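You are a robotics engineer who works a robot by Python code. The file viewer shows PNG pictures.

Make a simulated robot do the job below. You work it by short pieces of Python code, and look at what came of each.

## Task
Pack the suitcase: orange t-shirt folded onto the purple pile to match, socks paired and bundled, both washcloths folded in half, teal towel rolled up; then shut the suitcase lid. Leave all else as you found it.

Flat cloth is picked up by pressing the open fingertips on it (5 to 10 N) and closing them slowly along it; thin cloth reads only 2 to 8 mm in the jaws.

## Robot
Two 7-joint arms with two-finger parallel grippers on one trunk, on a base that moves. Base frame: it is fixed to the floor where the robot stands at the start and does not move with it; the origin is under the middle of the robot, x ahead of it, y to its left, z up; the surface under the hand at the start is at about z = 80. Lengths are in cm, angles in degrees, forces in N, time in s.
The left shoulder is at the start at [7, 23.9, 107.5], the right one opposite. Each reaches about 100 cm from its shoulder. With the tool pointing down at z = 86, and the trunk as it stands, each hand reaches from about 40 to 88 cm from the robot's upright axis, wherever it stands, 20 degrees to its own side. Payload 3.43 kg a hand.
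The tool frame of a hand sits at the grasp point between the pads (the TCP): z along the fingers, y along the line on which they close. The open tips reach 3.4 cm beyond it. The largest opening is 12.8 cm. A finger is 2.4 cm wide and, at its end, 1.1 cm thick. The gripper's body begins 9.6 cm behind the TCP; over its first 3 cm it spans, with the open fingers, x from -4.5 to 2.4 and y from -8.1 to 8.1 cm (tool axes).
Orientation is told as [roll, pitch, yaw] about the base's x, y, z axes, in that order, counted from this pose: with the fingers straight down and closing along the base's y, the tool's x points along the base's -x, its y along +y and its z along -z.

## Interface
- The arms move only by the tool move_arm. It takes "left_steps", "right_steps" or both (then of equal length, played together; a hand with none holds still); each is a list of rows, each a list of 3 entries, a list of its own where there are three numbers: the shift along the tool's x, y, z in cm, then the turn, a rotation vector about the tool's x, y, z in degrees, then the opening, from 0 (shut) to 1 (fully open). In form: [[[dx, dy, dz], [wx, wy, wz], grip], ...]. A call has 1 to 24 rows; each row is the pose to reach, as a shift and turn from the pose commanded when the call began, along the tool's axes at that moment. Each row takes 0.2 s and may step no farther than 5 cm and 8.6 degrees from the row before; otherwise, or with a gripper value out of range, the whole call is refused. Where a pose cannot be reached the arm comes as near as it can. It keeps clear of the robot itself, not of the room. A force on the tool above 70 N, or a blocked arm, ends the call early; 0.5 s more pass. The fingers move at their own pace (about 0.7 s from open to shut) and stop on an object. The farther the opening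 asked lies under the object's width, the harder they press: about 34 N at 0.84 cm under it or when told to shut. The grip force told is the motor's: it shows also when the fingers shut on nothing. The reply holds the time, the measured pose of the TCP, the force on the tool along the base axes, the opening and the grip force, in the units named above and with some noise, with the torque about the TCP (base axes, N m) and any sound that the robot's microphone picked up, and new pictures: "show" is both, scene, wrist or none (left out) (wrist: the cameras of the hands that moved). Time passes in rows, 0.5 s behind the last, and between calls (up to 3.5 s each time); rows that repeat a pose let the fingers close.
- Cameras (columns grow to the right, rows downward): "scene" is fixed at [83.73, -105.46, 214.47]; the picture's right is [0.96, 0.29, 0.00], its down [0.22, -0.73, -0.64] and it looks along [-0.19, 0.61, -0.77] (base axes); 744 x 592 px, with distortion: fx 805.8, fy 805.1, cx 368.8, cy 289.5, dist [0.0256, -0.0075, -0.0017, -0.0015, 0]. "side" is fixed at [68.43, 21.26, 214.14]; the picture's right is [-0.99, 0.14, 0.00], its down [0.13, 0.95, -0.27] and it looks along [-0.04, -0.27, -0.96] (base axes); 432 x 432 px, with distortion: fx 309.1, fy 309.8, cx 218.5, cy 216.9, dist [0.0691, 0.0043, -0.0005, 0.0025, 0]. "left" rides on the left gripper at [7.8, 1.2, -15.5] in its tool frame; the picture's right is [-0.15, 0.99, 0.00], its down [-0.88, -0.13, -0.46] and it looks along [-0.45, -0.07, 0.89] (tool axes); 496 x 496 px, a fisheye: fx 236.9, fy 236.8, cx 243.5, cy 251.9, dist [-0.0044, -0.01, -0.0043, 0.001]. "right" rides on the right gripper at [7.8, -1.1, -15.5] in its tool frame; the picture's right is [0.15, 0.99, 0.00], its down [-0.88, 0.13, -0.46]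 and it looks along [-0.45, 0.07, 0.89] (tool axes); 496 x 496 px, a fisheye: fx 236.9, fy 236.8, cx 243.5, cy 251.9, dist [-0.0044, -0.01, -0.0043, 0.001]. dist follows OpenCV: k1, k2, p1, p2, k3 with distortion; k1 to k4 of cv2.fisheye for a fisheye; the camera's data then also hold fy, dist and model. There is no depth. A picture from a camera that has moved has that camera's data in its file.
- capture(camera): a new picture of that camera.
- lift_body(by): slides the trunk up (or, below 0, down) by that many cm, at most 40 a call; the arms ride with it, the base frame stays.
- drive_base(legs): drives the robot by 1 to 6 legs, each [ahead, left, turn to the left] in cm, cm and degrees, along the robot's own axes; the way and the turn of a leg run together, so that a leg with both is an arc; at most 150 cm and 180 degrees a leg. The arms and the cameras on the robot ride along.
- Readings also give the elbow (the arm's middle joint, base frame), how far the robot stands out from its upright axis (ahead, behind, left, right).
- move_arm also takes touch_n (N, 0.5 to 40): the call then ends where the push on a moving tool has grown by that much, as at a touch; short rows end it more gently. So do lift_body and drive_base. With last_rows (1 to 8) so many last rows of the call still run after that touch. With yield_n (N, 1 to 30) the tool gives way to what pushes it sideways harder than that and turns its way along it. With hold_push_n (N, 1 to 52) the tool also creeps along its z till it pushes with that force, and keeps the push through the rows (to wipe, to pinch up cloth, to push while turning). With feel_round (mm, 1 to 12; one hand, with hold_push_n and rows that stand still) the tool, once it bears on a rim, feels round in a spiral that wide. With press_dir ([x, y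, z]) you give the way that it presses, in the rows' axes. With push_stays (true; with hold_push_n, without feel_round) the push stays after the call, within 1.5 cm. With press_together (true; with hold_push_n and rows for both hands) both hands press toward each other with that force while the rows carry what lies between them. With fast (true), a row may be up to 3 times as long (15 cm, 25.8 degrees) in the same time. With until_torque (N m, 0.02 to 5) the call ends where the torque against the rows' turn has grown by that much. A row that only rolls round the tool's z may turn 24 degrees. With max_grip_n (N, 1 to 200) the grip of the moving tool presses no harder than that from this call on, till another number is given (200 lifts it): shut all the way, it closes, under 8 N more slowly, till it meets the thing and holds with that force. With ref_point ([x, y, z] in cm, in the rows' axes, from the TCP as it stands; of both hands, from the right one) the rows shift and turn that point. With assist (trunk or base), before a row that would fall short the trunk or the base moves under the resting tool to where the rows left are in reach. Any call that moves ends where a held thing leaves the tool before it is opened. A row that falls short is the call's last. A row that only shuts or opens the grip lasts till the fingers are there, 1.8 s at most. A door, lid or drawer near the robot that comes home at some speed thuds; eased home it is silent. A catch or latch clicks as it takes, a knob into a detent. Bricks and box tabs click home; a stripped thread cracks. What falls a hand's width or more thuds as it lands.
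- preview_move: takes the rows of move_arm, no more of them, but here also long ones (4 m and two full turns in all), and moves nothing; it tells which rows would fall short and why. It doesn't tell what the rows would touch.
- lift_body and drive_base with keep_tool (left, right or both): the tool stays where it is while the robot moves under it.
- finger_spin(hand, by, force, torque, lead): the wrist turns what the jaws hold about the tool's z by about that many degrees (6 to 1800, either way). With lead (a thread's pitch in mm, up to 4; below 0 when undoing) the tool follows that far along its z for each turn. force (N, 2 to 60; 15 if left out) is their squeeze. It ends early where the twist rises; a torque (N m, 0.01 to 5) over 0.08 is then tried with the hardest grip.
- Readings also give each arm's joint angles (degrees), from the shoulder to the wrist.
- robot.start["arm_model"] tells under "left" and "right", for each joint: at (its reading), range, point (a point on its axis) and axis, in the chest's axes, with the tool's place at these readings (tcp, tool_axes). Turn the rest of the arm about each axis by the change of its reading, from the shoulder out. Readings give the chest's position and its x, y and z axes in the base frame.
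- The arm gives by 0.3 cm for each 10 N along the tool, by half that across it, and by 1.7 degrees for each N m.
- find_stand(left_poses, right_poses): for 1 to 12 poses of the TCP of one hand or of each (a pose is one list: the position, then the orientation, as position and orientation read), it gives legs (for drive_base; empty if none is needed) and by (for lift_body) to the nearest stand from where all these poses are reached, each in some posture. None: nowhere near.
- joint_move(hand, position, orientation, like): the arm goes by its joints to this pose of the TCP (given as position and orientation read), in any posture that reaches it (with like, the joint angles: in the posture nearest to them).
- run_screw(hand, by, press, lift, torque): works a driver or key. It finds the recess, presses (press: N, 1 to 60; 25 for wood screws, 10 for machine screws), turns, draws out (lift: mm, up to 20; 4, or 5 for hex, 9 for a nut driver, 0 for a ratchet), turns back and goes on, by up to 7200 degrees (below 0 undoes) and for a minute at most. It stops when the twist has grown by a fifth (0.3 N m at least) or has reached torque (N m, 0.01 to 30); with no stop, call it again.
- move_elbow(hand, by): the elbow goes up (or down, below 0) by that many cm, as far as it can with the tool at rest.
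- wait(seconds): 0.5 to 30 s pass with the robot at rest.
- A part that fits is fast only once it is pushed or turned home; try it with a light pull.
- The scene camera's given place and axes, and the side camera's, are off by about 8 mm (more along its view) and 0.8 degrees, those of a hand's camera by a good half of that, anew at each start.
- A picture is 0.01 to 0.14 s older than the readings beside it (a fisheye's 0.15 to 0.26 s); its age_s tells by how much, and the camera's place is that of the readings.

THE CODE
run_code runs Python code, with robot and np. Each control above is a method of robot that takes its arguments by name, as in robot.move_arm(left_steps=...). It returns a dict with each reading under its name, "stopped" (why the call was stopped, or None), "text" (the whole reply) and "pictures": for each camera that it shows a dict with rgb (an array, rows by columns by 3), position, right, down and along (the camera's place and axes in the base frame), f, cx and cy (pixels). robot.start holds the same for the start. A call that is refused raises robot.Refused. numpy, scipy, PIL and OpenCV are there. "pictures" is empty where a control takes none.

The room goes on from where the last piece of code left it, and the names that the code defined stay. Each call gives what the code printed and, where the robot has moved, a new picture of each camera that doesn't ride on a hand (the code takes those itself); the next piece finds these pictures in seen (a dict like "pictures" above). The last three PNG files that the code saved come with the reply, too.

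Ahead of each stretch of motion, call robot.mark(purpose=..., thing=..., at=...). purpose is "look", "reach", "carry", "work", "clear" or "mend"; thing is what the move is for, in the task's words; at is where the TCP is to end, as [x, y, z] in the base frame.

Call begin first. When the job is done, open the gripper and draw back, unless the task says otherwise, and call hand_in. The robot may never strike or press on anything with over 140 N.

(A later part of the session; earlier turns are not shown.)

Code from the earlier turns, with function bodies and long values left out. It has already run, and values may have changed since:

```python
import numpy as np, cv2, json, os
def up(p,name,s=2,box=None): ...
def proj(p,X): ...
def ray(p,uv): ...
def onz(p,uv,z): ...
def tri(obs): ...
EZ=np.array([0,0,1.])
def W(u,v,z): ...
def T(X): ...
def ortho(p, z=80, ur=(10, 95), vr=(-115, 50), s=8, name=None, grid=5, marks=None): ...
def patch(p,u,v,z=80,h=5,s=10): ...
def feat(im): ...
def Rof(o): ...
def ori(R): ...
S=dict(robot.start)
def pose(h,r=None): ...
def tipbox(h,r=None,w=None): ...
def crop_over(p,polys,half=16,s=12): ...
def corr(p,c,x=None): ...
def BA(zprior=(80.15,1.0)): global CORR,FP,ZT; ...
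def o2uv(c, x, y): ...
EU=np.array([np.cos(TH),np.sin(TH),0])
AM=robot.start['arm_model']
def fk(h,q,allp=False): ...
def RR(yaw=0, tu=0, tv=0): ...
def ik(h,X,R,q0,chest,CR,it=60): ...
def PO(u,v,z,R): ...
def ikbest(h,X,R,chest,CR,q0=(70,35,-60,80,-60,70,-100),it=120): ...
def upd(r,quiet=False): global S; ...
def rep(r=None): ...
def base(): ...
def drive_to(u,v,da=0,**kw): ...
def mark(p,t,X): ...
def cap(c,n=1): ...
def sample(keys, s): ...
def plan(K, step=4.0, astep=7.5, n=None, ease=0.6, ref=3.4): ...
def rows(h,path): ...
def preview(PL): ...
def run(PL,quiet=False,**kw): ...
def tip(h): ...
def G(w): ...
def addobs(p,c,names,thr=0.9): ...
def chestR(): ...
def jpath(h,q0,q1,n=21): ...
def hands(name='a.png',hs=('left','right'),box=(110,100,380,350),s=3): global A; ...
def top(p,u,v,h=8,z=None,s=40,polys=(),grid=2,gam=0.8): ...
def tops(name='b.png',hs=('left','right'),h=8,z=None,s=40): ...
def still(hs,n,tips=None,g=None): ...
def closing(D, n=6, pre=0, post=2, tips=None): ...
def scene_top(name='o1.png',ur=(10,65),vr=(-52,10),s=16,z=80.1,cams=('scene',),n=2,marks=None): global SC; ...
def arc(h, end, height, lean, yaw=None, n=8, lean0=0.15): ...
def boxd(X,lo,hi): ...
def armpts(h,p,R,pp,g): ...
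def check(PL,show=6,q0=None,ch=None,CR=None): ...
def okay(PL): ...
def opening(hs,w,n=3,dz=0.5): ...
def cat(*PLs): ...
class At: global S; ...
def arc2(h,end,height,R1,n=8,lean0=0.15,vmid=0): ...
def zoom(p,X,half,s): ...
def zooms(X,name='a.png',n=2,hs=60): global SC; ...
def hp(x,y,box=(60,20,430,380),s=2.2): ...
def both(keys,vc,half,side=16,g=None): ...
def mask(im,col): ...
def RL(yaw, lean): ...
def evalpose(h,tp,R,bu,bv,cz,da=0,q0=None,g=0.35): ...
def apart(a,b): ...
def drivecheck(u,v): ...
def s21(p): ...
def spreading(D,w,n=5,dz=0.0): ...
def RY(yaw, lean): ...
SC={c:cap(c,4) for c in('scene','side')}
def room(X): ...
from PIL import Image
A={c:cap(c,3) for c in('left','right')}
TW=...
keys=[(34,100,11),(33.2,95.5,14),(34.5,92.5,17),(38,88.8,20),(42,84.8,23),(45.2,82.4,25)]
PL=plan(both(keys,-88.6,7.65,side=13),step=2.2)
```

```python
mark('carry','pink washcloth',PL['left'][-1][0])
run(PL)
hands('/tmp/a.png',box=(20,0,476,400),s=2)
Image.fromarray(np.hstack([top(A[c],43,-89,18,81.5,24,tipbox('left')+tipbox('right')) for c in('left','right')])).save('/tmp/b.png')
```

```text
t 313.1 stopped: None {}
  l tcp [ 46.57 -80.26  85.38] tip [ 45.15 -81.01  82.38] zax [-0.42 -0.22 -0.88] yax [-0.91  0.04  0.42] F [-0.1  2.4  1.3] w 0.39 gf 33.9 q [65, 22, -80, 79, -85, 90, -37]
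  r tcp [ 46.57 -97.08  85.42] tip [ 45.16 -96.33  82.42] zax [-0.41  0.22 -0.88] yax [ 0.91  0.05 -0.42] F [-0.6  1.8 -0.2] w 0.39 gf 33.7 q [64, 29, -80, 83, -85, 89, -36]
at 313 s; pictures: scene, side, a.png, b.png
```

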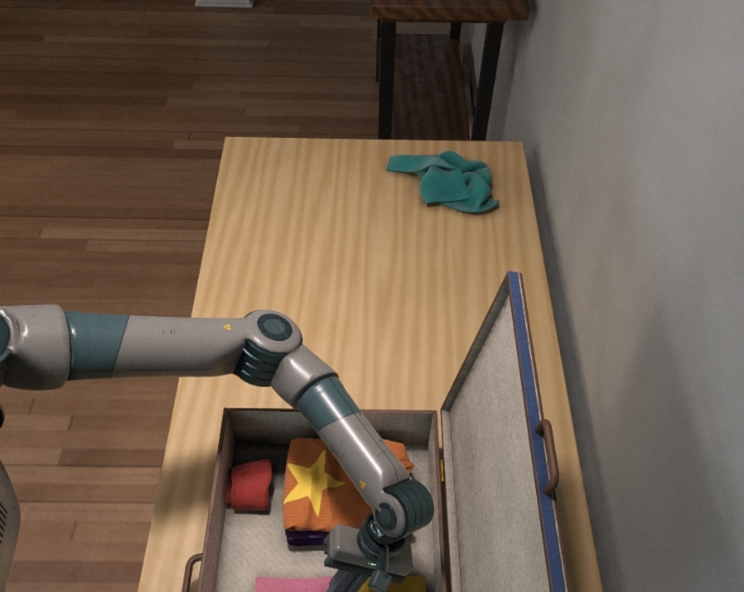

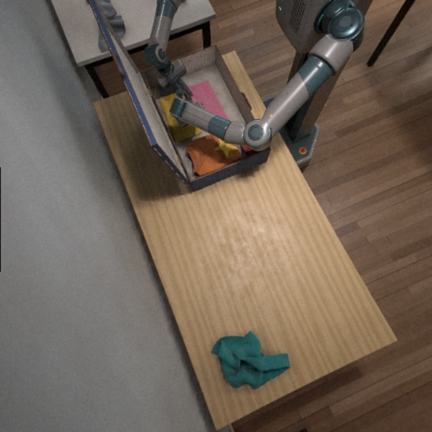

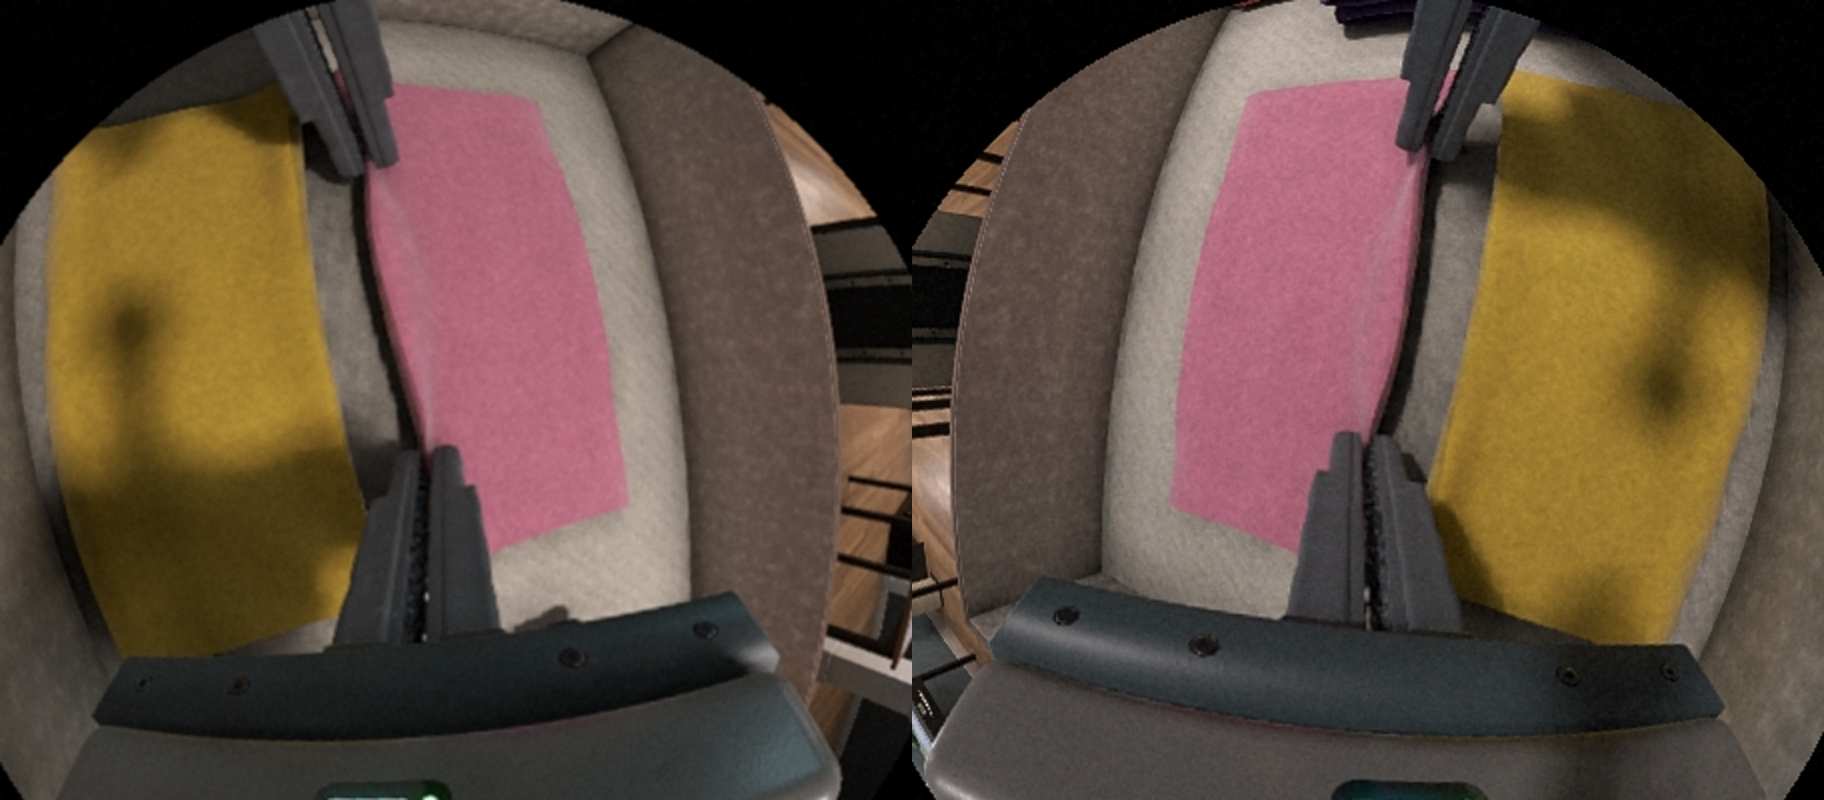

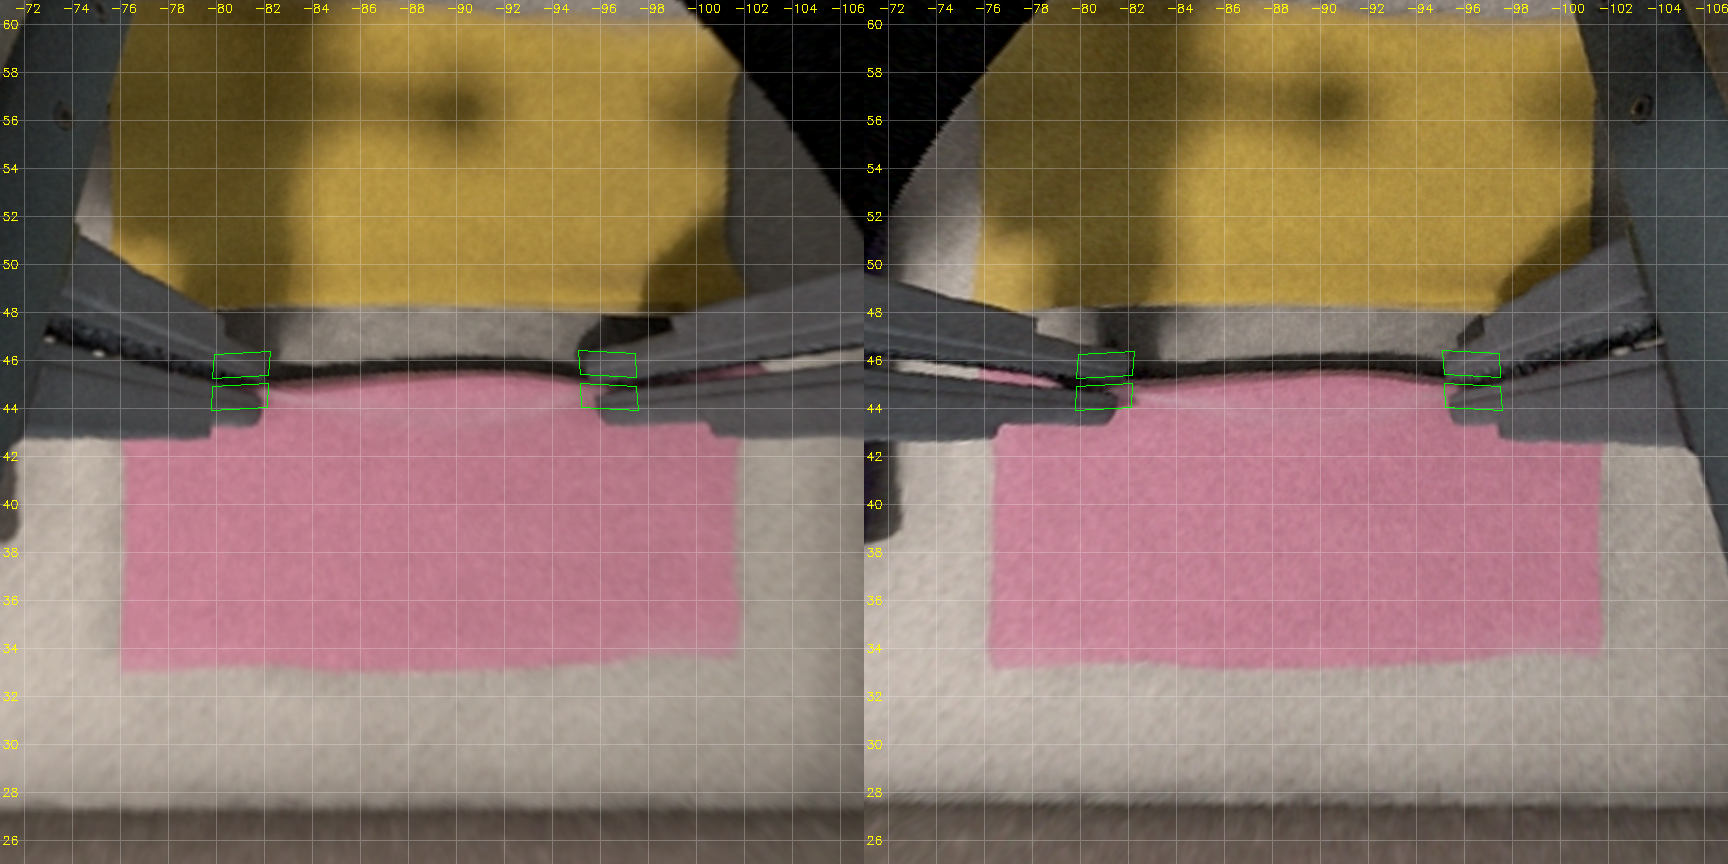

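```python
P1=plan(both([(46.3,82.6,24)],-88.6,7.65,side=13),n=2)
with At(P1):
    P2=plan(both([(46.5,83.5,23)],-88.6,7.65,side=13,g=G(2.6)),n=2)
P2=cat(P2,{h:[P2[h][-1]]*2 for h in P2})
with At(cat(P1,P2)):
    P3=plan({'left':[(W(47.5,-80.2,87.5),RR(90,18,13),None),(W(47,-79,98),RR(90,3,11),G(4.3))],'right':[(W(47.5,-97,87.5),RR(-90,18,-13),None),(W(47,-98.2,98),RR(-90,3,-11),G(4.3))]})
P=cat(P1,P2,P3)
if okay(P):
    mark('clear','pink washcloth',P['left'][-1][0])
    run(P)
    hands('/tmp/a.png',box=(20,0,476,400),s=2)
    Image.fromarray(np.hstack([top(A[c],47,-89,18,81.5,24) for c in('left','right')])).save('/tmp/b.png')
    scene_top('/tmp/o1.png',ur=(52,88),vr=(5,41),s=24,z=81.5,cams=('scene','side'),n=6)
```

```text
chk left ikerr 0.0 margin (25, np.int64(6)) {'case': (2.7, 'body', 1), 'lid': (3.7, 'fore', 1)} qend [77, 30, -77, 105, -93, 90, -18]
 chk right ikerr 0.0 margin (26, np.int64(6)) {'case': (2.7, 'body', 1), 'lid': (3.7, 'fore', 1)} qend [76, 38, -76, 109, -92, 89, -19]
 chk arms apart 2.9 row 1
12 rows: every row is in reach
t 316.2 stopped: None {}
  l tcp [ 47.26 -78.38 101.38] tip [ 47.08 -79.03  98.05] zax [-0.05 -0.19 -0.98] yax [-1.    0.01  0.05] F [ 0.5  0.6 -0.5] w 4.12 gf 0.0 q [77, 30, -76, 106, -93, 90, -18]
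  r tcp [ 47.31 -98.82 101.29] tip [ 47.13 -98.18  97.96] zax [-0.05  0.19 -0.98] yax [ 1.    0.01 -0.05] F [ 0.2  0.8 -0.3] w 4.12 gf 0.0 q [77, 38, -76, 109, -92, 89, -18]
at 316 s; pictures: scene, side, a.png, b.png, o1.png
```

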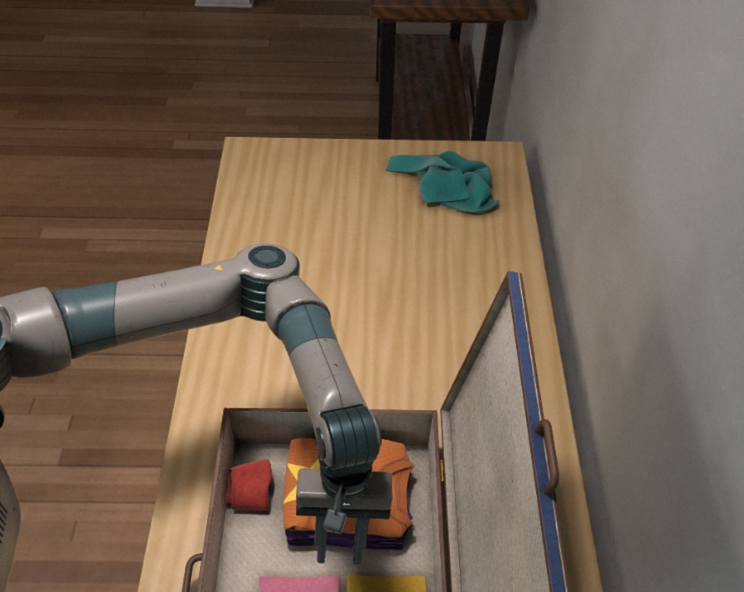

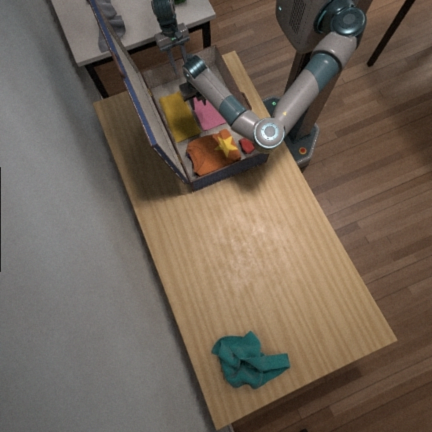

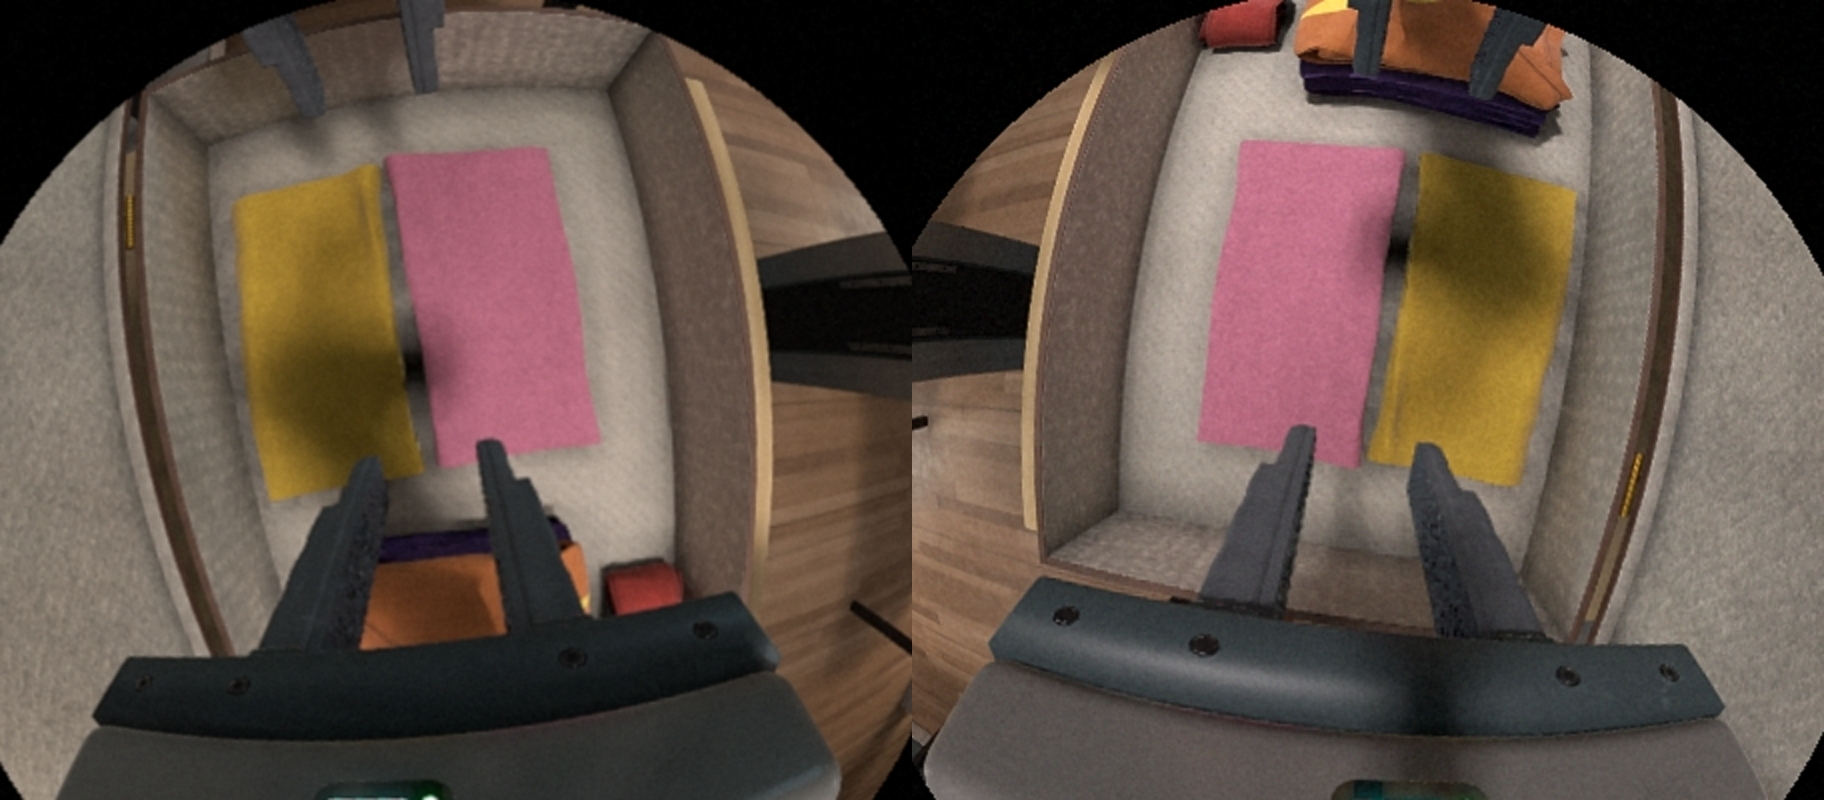

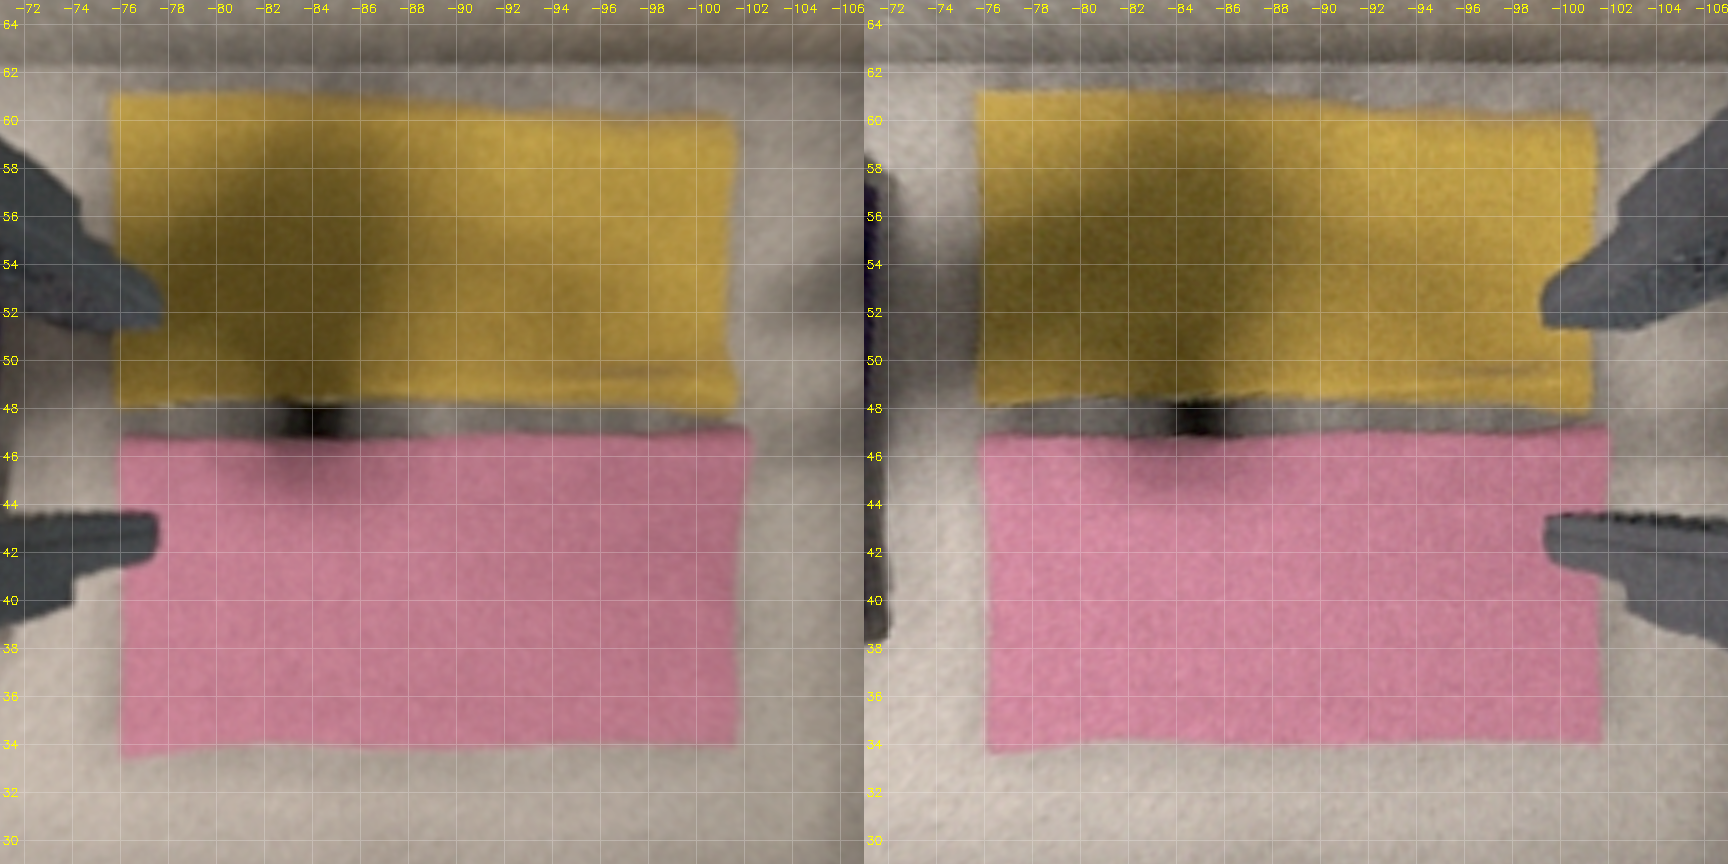

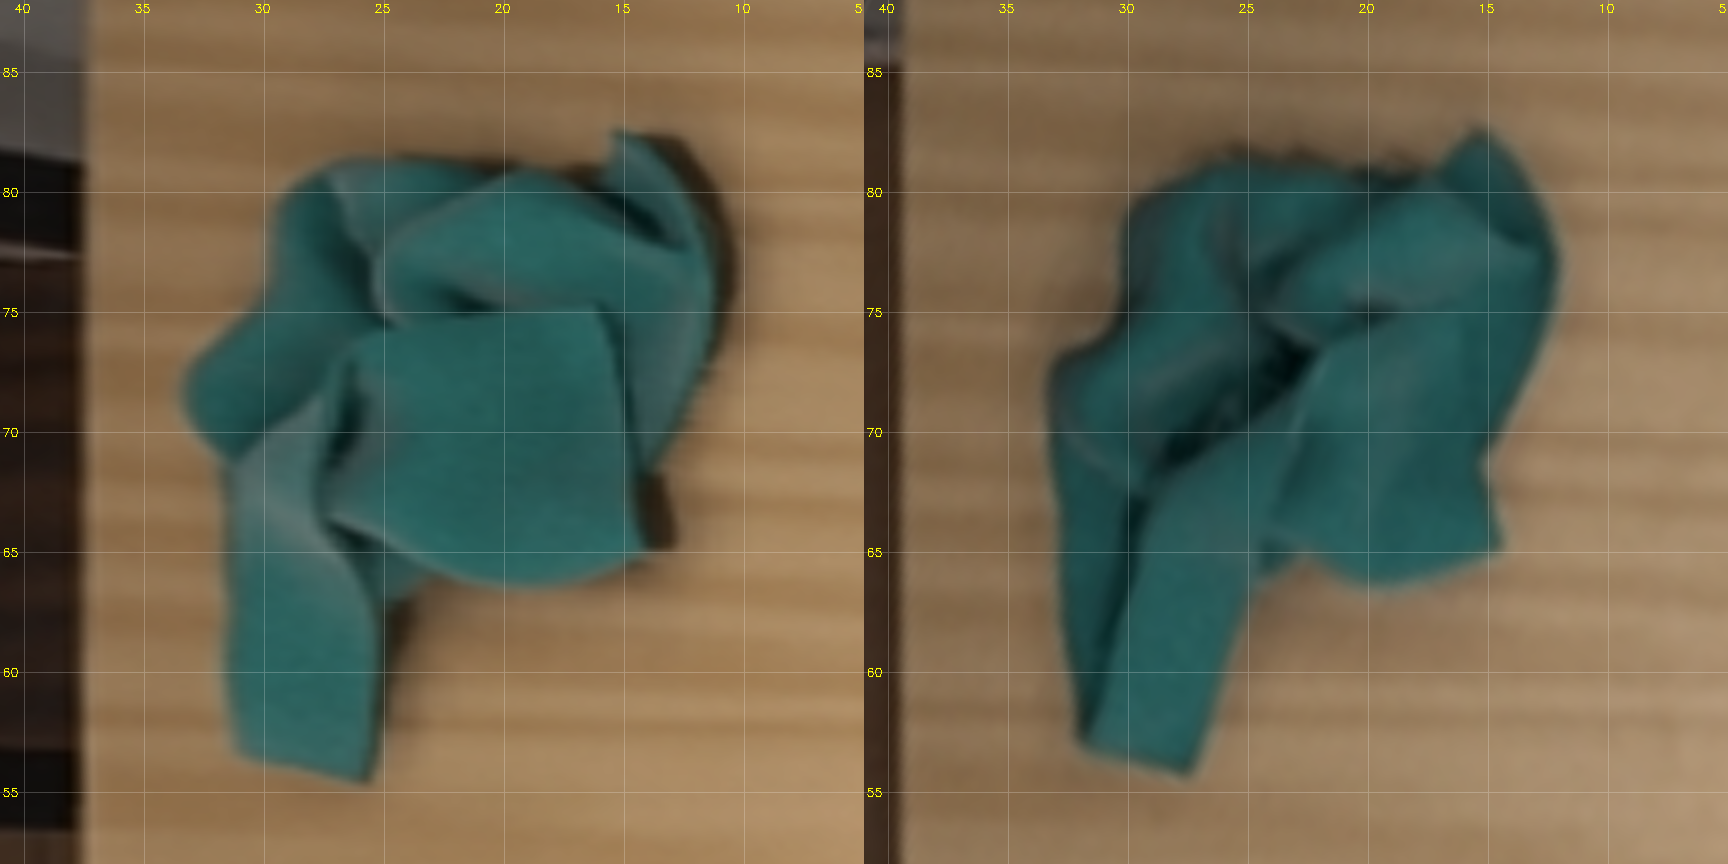

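```python
def persp(p,X,fov=40,n=700,upv=None,gam=0.7):
    # virtual pinhole view from the picture's place toward X
    d=np.array(X)-p['position'];d/=np.linalg.norm(d)
    upv=EZ if upv is None else upv
    r=np.cross(d,upv);r/=np.linalg.norm(r);dn=np.cross(d,r);f=n/2/np.tan(np.radians(fov/2))
    x,y=np.meshgrid(np.arange(n)-n/2,np.arange(n)-n/2)
    P=p['position']+(d+x[...,None]/f*r+y[...,None]/f*dn)*50
    uv=proj(p,P).astype(np.float32)
    im=cv2.remap(np.ascontiguousarray(p['rgb']),uv[...,0],uv[...,1],cv2.INTER_CUBIC)
    im=(255*(im/255.)**gam).astype(np.uint8)
    return dict(rgb=im,position=np.array(p['position']),right=r,down=dn,along=d,f=f,fy=f,cx=n/2,cy=n/2,dist=[0]*5,model='pinhole')
X=W(70,22,82)
V=[persp(p,X,38,640) for p in TW]+[persp(SC['scene'],X,11,640),persp(SC['side'],X,15,640,upv=EU)]
Image.fromarray(np.vstack([np.hstack([v['rgb'] for v in V[:3]]),np.hstack([v['rgb'] for v in V[3:]])])).save('/tmp/a.png')
```

```text
at 316 s; pictures: a.png
```

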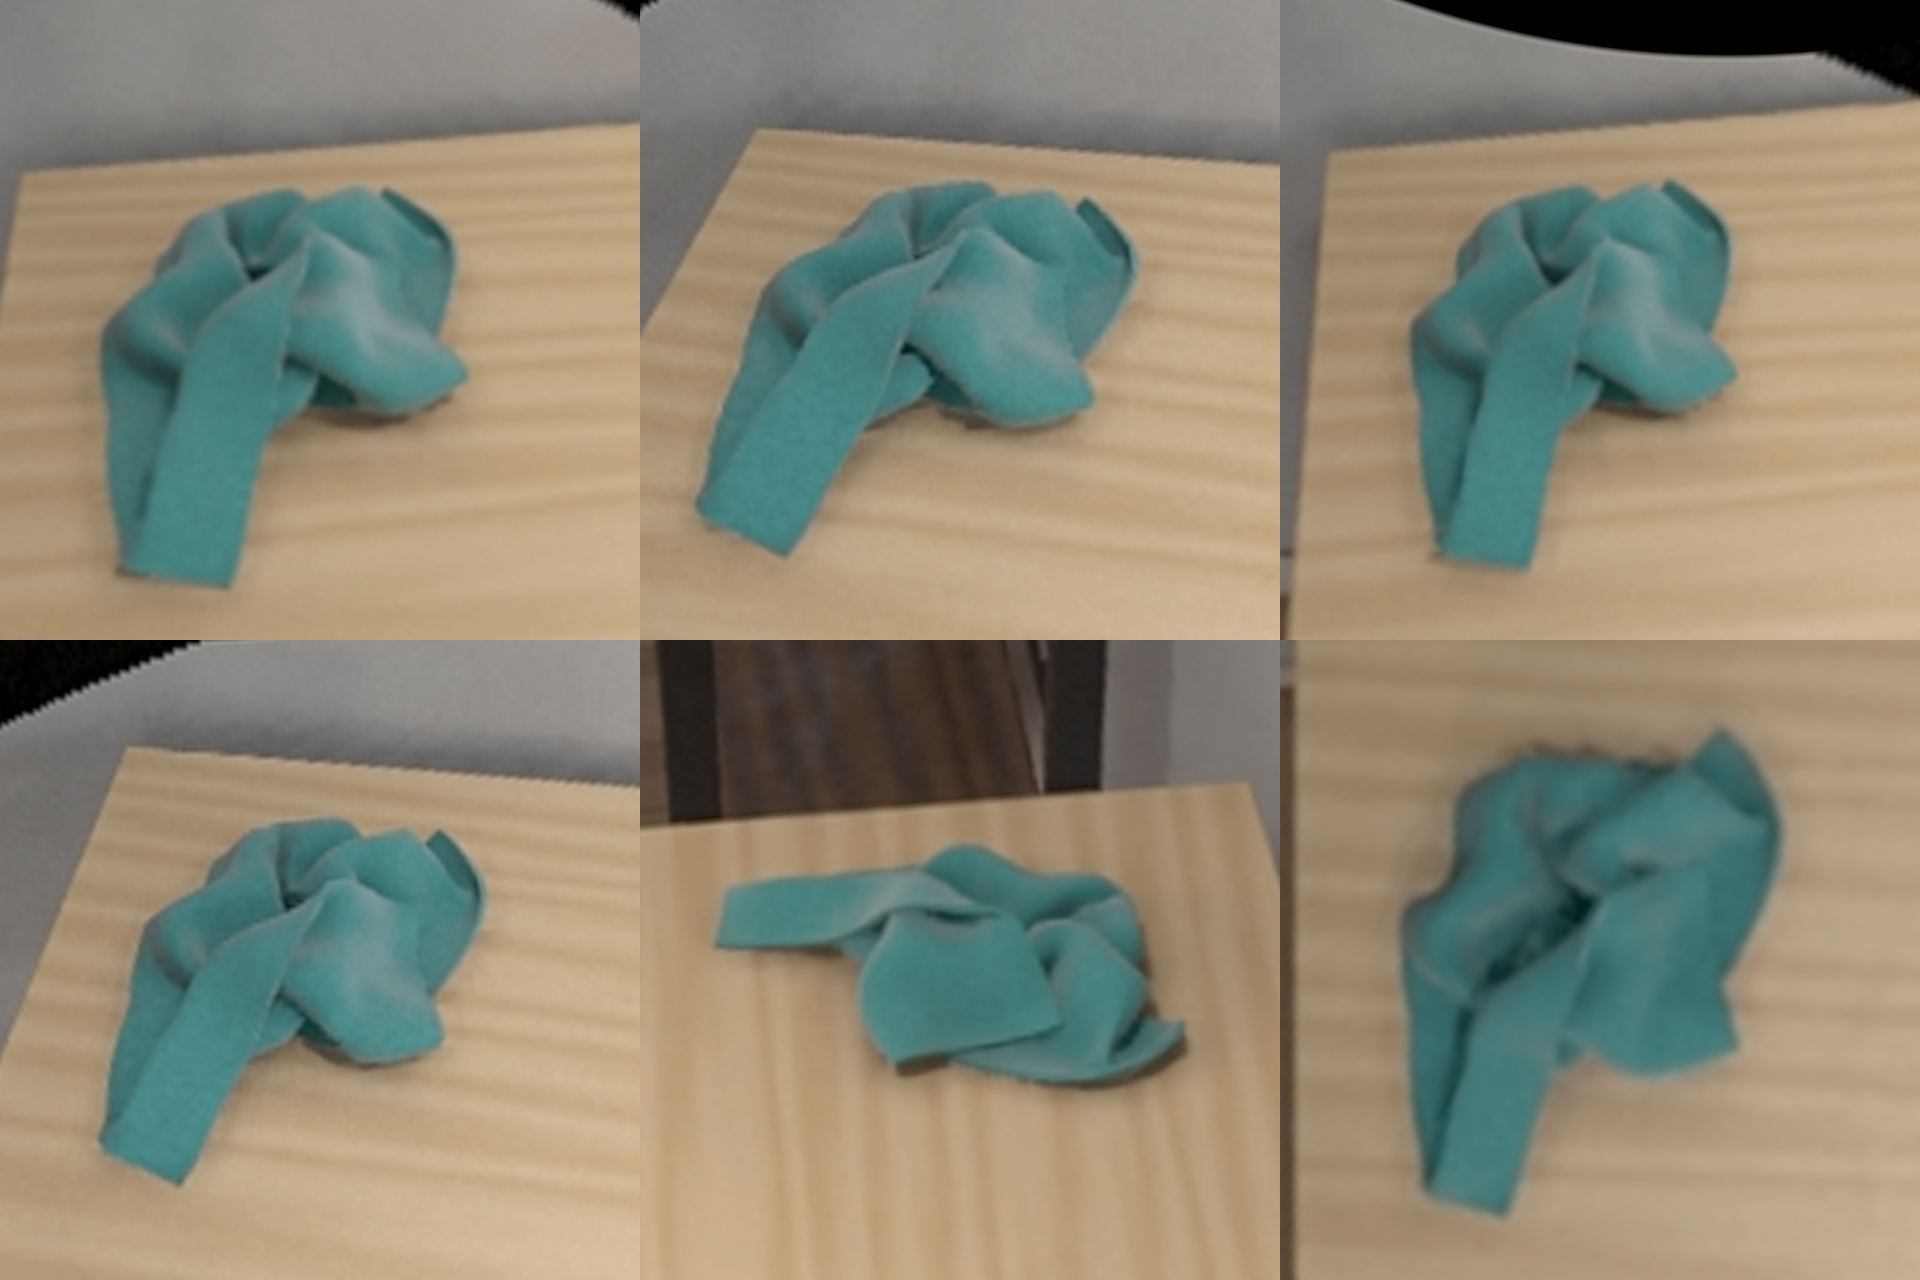

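```python
if drivecheck(-2,13)>2:
    mark('reach','teal towel',W(56,27,86))
    drive_to(-2,13)
    A={c:cap(c,4) for c in('left','right')};TW+=list(A.values())
    V=[persp(p,W(69,22,82),55,950,upv=EU) for p in A.values()]
    Image.fromarray(np.hstack([v['rgb'] for v in V])).save('/tmp/a.png')
```

```text
drive clearance {'case': 8.1, 'lid': 7.0, 'wall': 29.6, 'table': 19.8, 'sidetable': 12.2}
t 325.7 stopped: stopped in leg 1: the robot was blocked (the scanner: something stands in the base's way); the commanded pose is now the measured one {}
  l tcp [ 53.87  18.81 101.35] tip [53.68 18.17 98.02] zax [-0.06 -0.19 -0.98] yax [-1.    0.02  0.05] F [1.7 0.7 0.2] w 4.12 gf 0.1 q [77, 30, -76, 105, -93, 90, -18]
  r tcp [ 53.59  -1.61 101.3 ] tip [53.41 -0.97 97.97] zax [-0.05  0.19 -0.98] yax [ 1.   -0.01 -0.05] F [ 0.1  0.7 -0.1] w 4.12 gf 0.1 q [77, 38, -76, 109, -92, 89, -18]
base (array([-3.0996582 , 10.37232467]), np.float64(0.9499999999999993)) [-5.1, 9.47, 127.43]
at 326 s; pictures: scene, side, a.png
```

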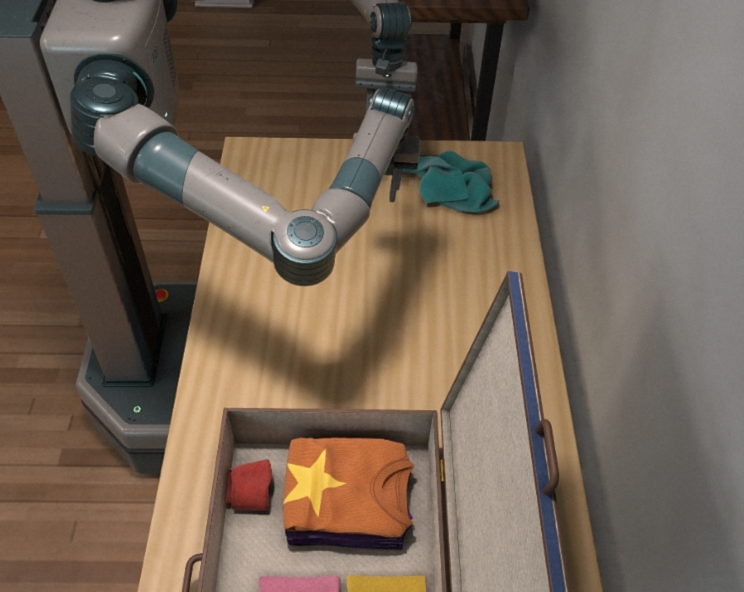

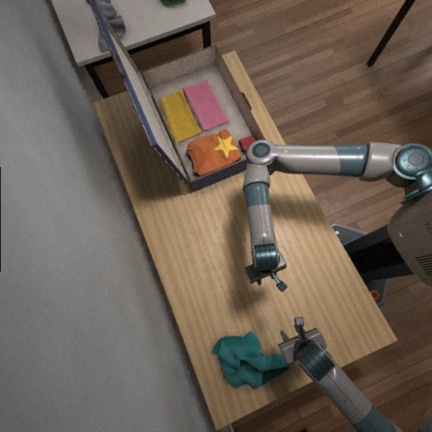

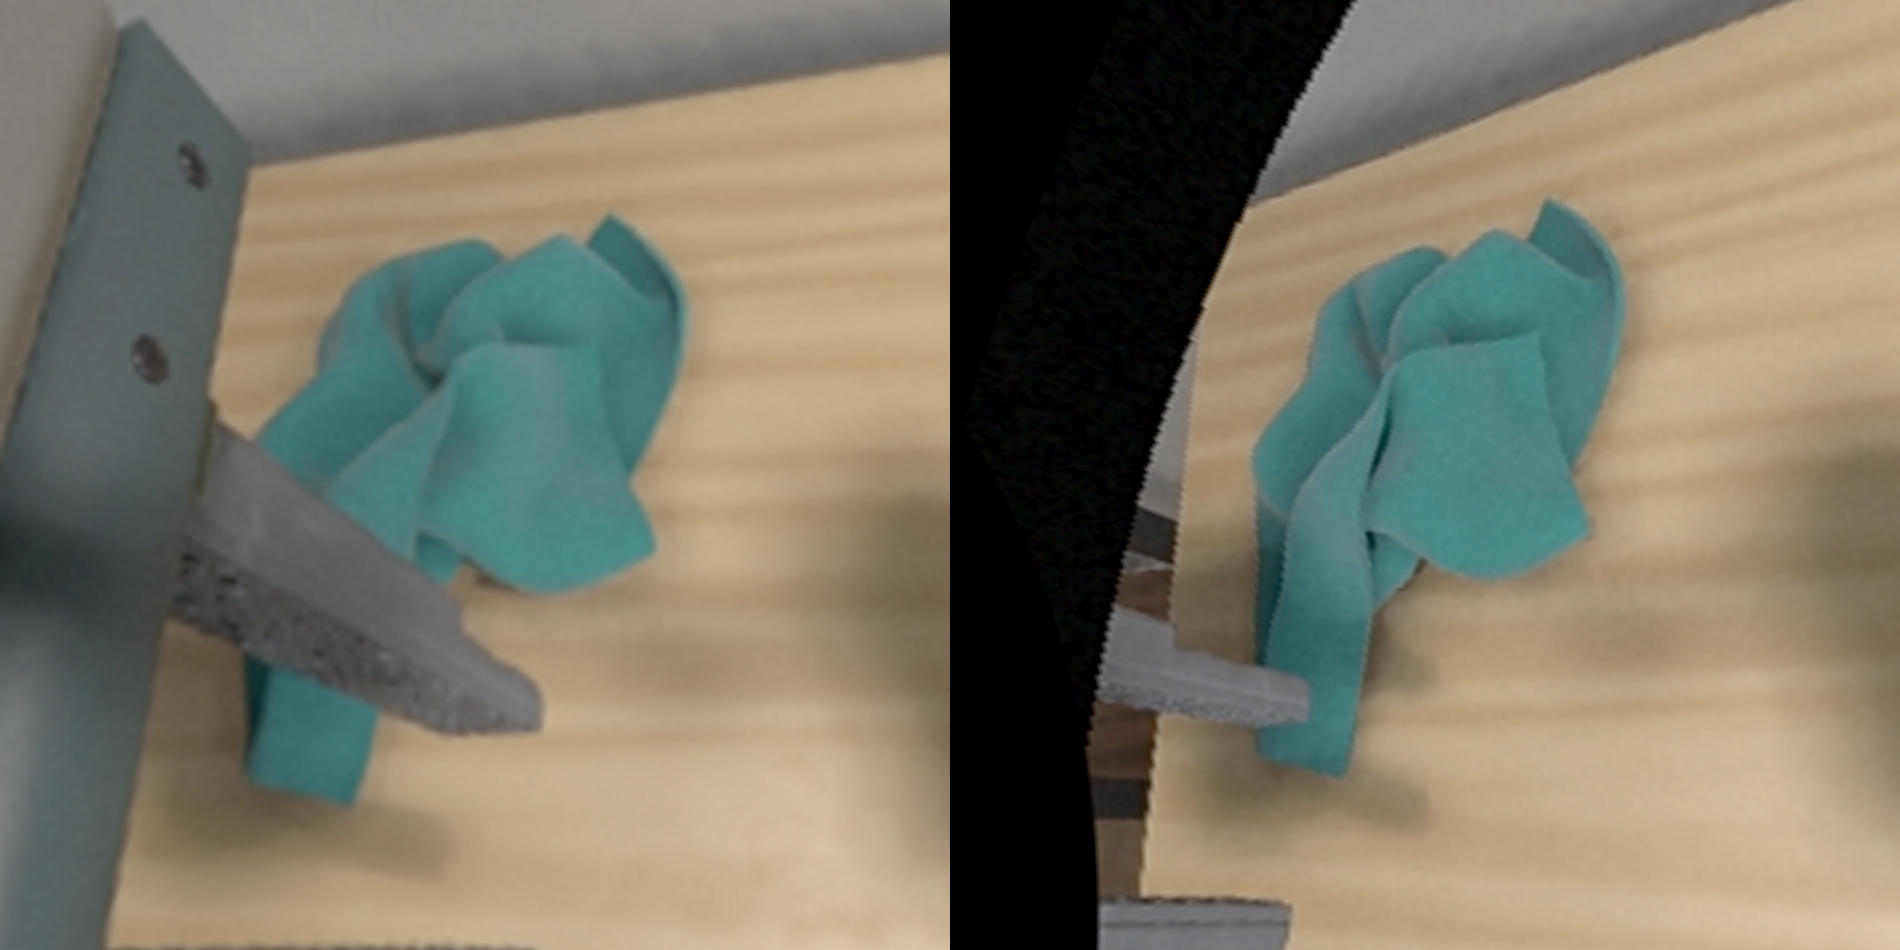

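```python
print(S['text'][:1500])
X=W(70,22,82)
V0=[persp(p,X,38,640) for p in TW[:4]]+[persp(SC['scene'],X,11,640),persp(SC['side'],X,15,640,upv=EU)]
def t3(name,obs):
    Xx,e=tri(obs);print(name,T(Xx).round(1),e);return T(Xx)
C1=t3('C1',[(V[0],(353,805)),(V[1],(1343-950,777)),(V0[0],(232,588)),(V0[1],(788-640,555)),(V0[4],(716-640,946-640)),(V0[5],(1507-1280,1217-640))])
C1b=t3('C1b',[(V[0],(247,778)),(V[1],(1262-950,757)),(V0[1],(698-640,513)),(V0[4],(728-640,887-640)),(V0[5],(1426-1280,1192-640))])
C2=t3('C2',[(V[0],(597,345)),(V[1],(1537-950,334)),(V0[1],(1063-640,277)),(V0[4],(1060-640,1023-640))])
C2b=t3('C2b',[(V[0],(656,550)),(V[1],(1590-950,535)),(V0[0],(467,378)),(V0[1],(1094-640,404)),(V0[4],(898-640,1062-640)),(V0[5],(1740-1280,1046-640))])
C3=t3('C3',[(V[0],(610,214)),(V[1],(1549-950,198)),(V0[0],(386,189)),(V0[1],(1086-640,199)),(V0[4],(1184-640,1022-640)),(V0[5],(1722-1280,728-640))])
PK=t3('peak',[(V[0],(470,347)),(V[1],(1400-950,358)),(V0[0],(310,234)),(V0[1],(968-640,229)),(V0[4],(1010-640,918-640))])
N=t3('notch',[(V[0],(418,533)),(V[1],(1370-950,530)),(V0[0],(288,355)),(V0[1],(905-640,345)),(V0[4],(888-640,916-640))])
V2=[persp(p,W(69,22,83),33,950,upv=EU,gam=1) for p in A.values()]
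def enh(im):
    g=im[...,1].astype(np.float32);d=g-cv2.GaussianBlur(g,(0,0),25)
    return np.clip(128+cv2.GaussianBlur(d,(0,0),2)*5,0,255).astype(np.uint8)
Image.fromarray(np.hstack([enh(v['rgb']) for v in V2])).save('/tmp/a.png')
```

```text
clock: 325.7
left_position: [46.34, 33.3, 101.35]
left_orientation: [3.1, 10.9, 105.7]
left_force: [1.4, 1.1, 0.2]
left_torque: [-0.21, 0.26, -0.07]
left_grip_width: 4.12
left_finger_force: 0.1
left_joint angles: [77.0, 30.3, -76.2, 105.4, -92.9, 90.3, -18.3]
left_elbow: [24.4, 63.5, 119.6]
right_position: [51.85, 13.63, 101.3]
right_orientation: [-3.2, 10.9, -74.6]
right_force: [-0.1, 0.7, -0.1]
right_torque: [-0.1, -0.02, 0.06]
right_grip_width: 4.12
right_finger_force: 0.1
right_joint angles: [76.9, 37.5, -76.1, 109.0, -91.8, 89.4, -18.5]
right_elbow: [48.7, -23.5, 120.1]
trunk travel left (down, up): [-75.5, 18.5]
robot x, y, heading: [-5.91, 9.07, 17.4]
stands out: [64.0, 30.0, 50.0, 55.0]
chest position: [-5.1, 9.47, 127.43]
chest axes: [[0.9549, 0.2968, -0.0045], [-0.2968, 0.955, 0.0002], [0.0044, 0.0011, 1.0]]
stops so far: 1
stopped in leg 1: the robot was blocked (the scanner: something stands in the base's way); the commanded pose is now the measured one
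C1 [55.6 27.8 79.7] [0.13, 0.16, 0.26, 0.26, 0.03, 0.16]
C1b [56.7 32.2 80.6] [0.17, 0.31, 0.26, 0.08, 0.19]
C2 [75.4 16.5 81.2] [0.11, 0.18, 0.22, 0.11]
C2b [65.3 14.5 81.1] [0.11, 0.22, 0.32, 0.25, 0.02, 0.16]
C3 [82.7 15.5 81.4] [0.15, 0.28, 0.3, 0.25, 0.15, 0.12]
peak [73.4 21.8 85.4] [0.3, 0.31, 0.3, 0.33, 0.41]
notch [65.9 24.2 83.8] [0.14, 0.27, 0.14, 0.05, 0.27]
at 326 s; pictures: a.png
```

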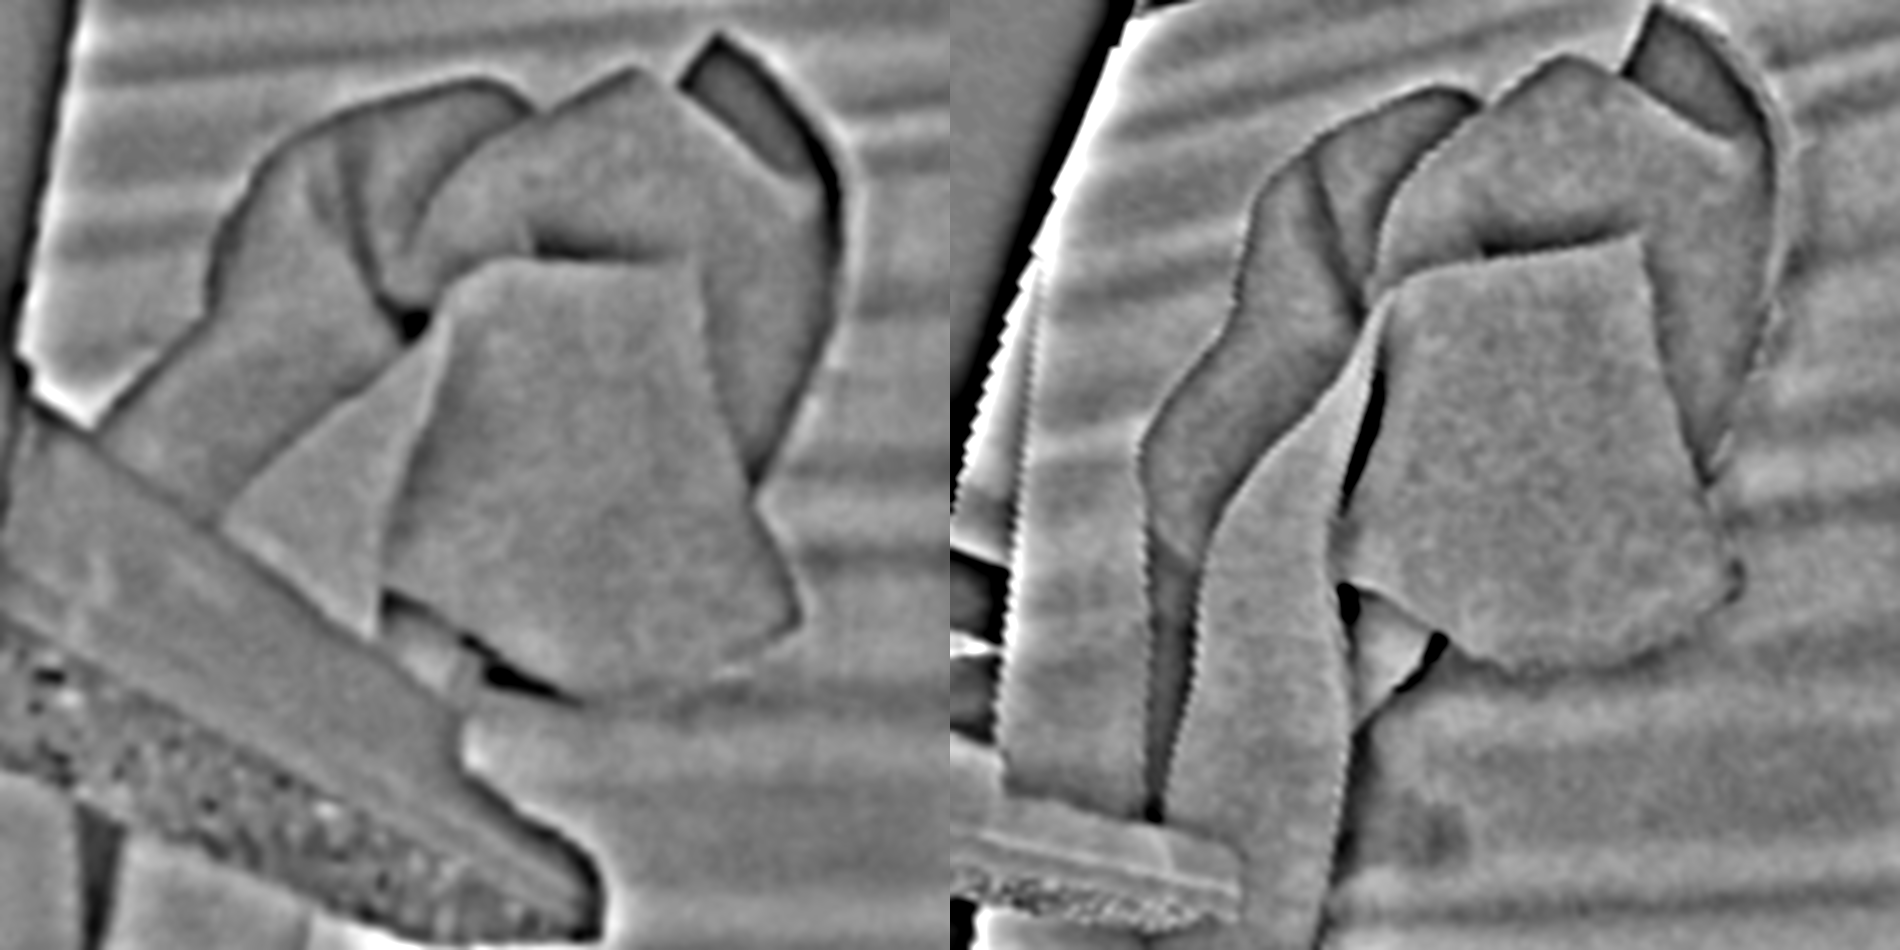

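```python
print(AM['left']['range'],AM['right']['range'])
PL=plan({'left':[(W(49,31,100),RR(90,0,20),None),(W(46,40,100),RR(90,0,28),None),(W(45,43,99),RR(90,0,32),G(6))],
         'right':[(W(54,6,96),RR(-125,-3,-10),None),(W(56,20,92),RR(-165,-6,-5),G(6.5)),(W(57.2,29,86.5),RL(-193,-10),G(6.5))]},astep=8.2)
print(len(PL['left']),okay(PL))
```

```text
[[-66.0, 170.0], [-23.0, 147.0], [-147.0, 147.0], [2.0, 144.0], [-164.0, 164.0], [-115.0, 115.0], [-172.0, 172.0]] [[-66.0, 170.0], [-23.0, 147.0], [-147.0, 147.0], [2.0, 144.0], [-164.0, 164.0], [-115.0, 115.0], [-172.0, 172.0]]
 chk left ikerr 0.1 margin (25, np.int64(4)) {} qend [61, 75, -65, 115, -71, 72, -56]
 chk right ikerr 0.0 margin (14, np.int64(2)) {} qend [70, -9, -84, 72, -122, 93, 93]
 chk arms apart 5.7 row 14
15 rows: every row is in reach
15 True
at 326 s; pictures: scene, side
```

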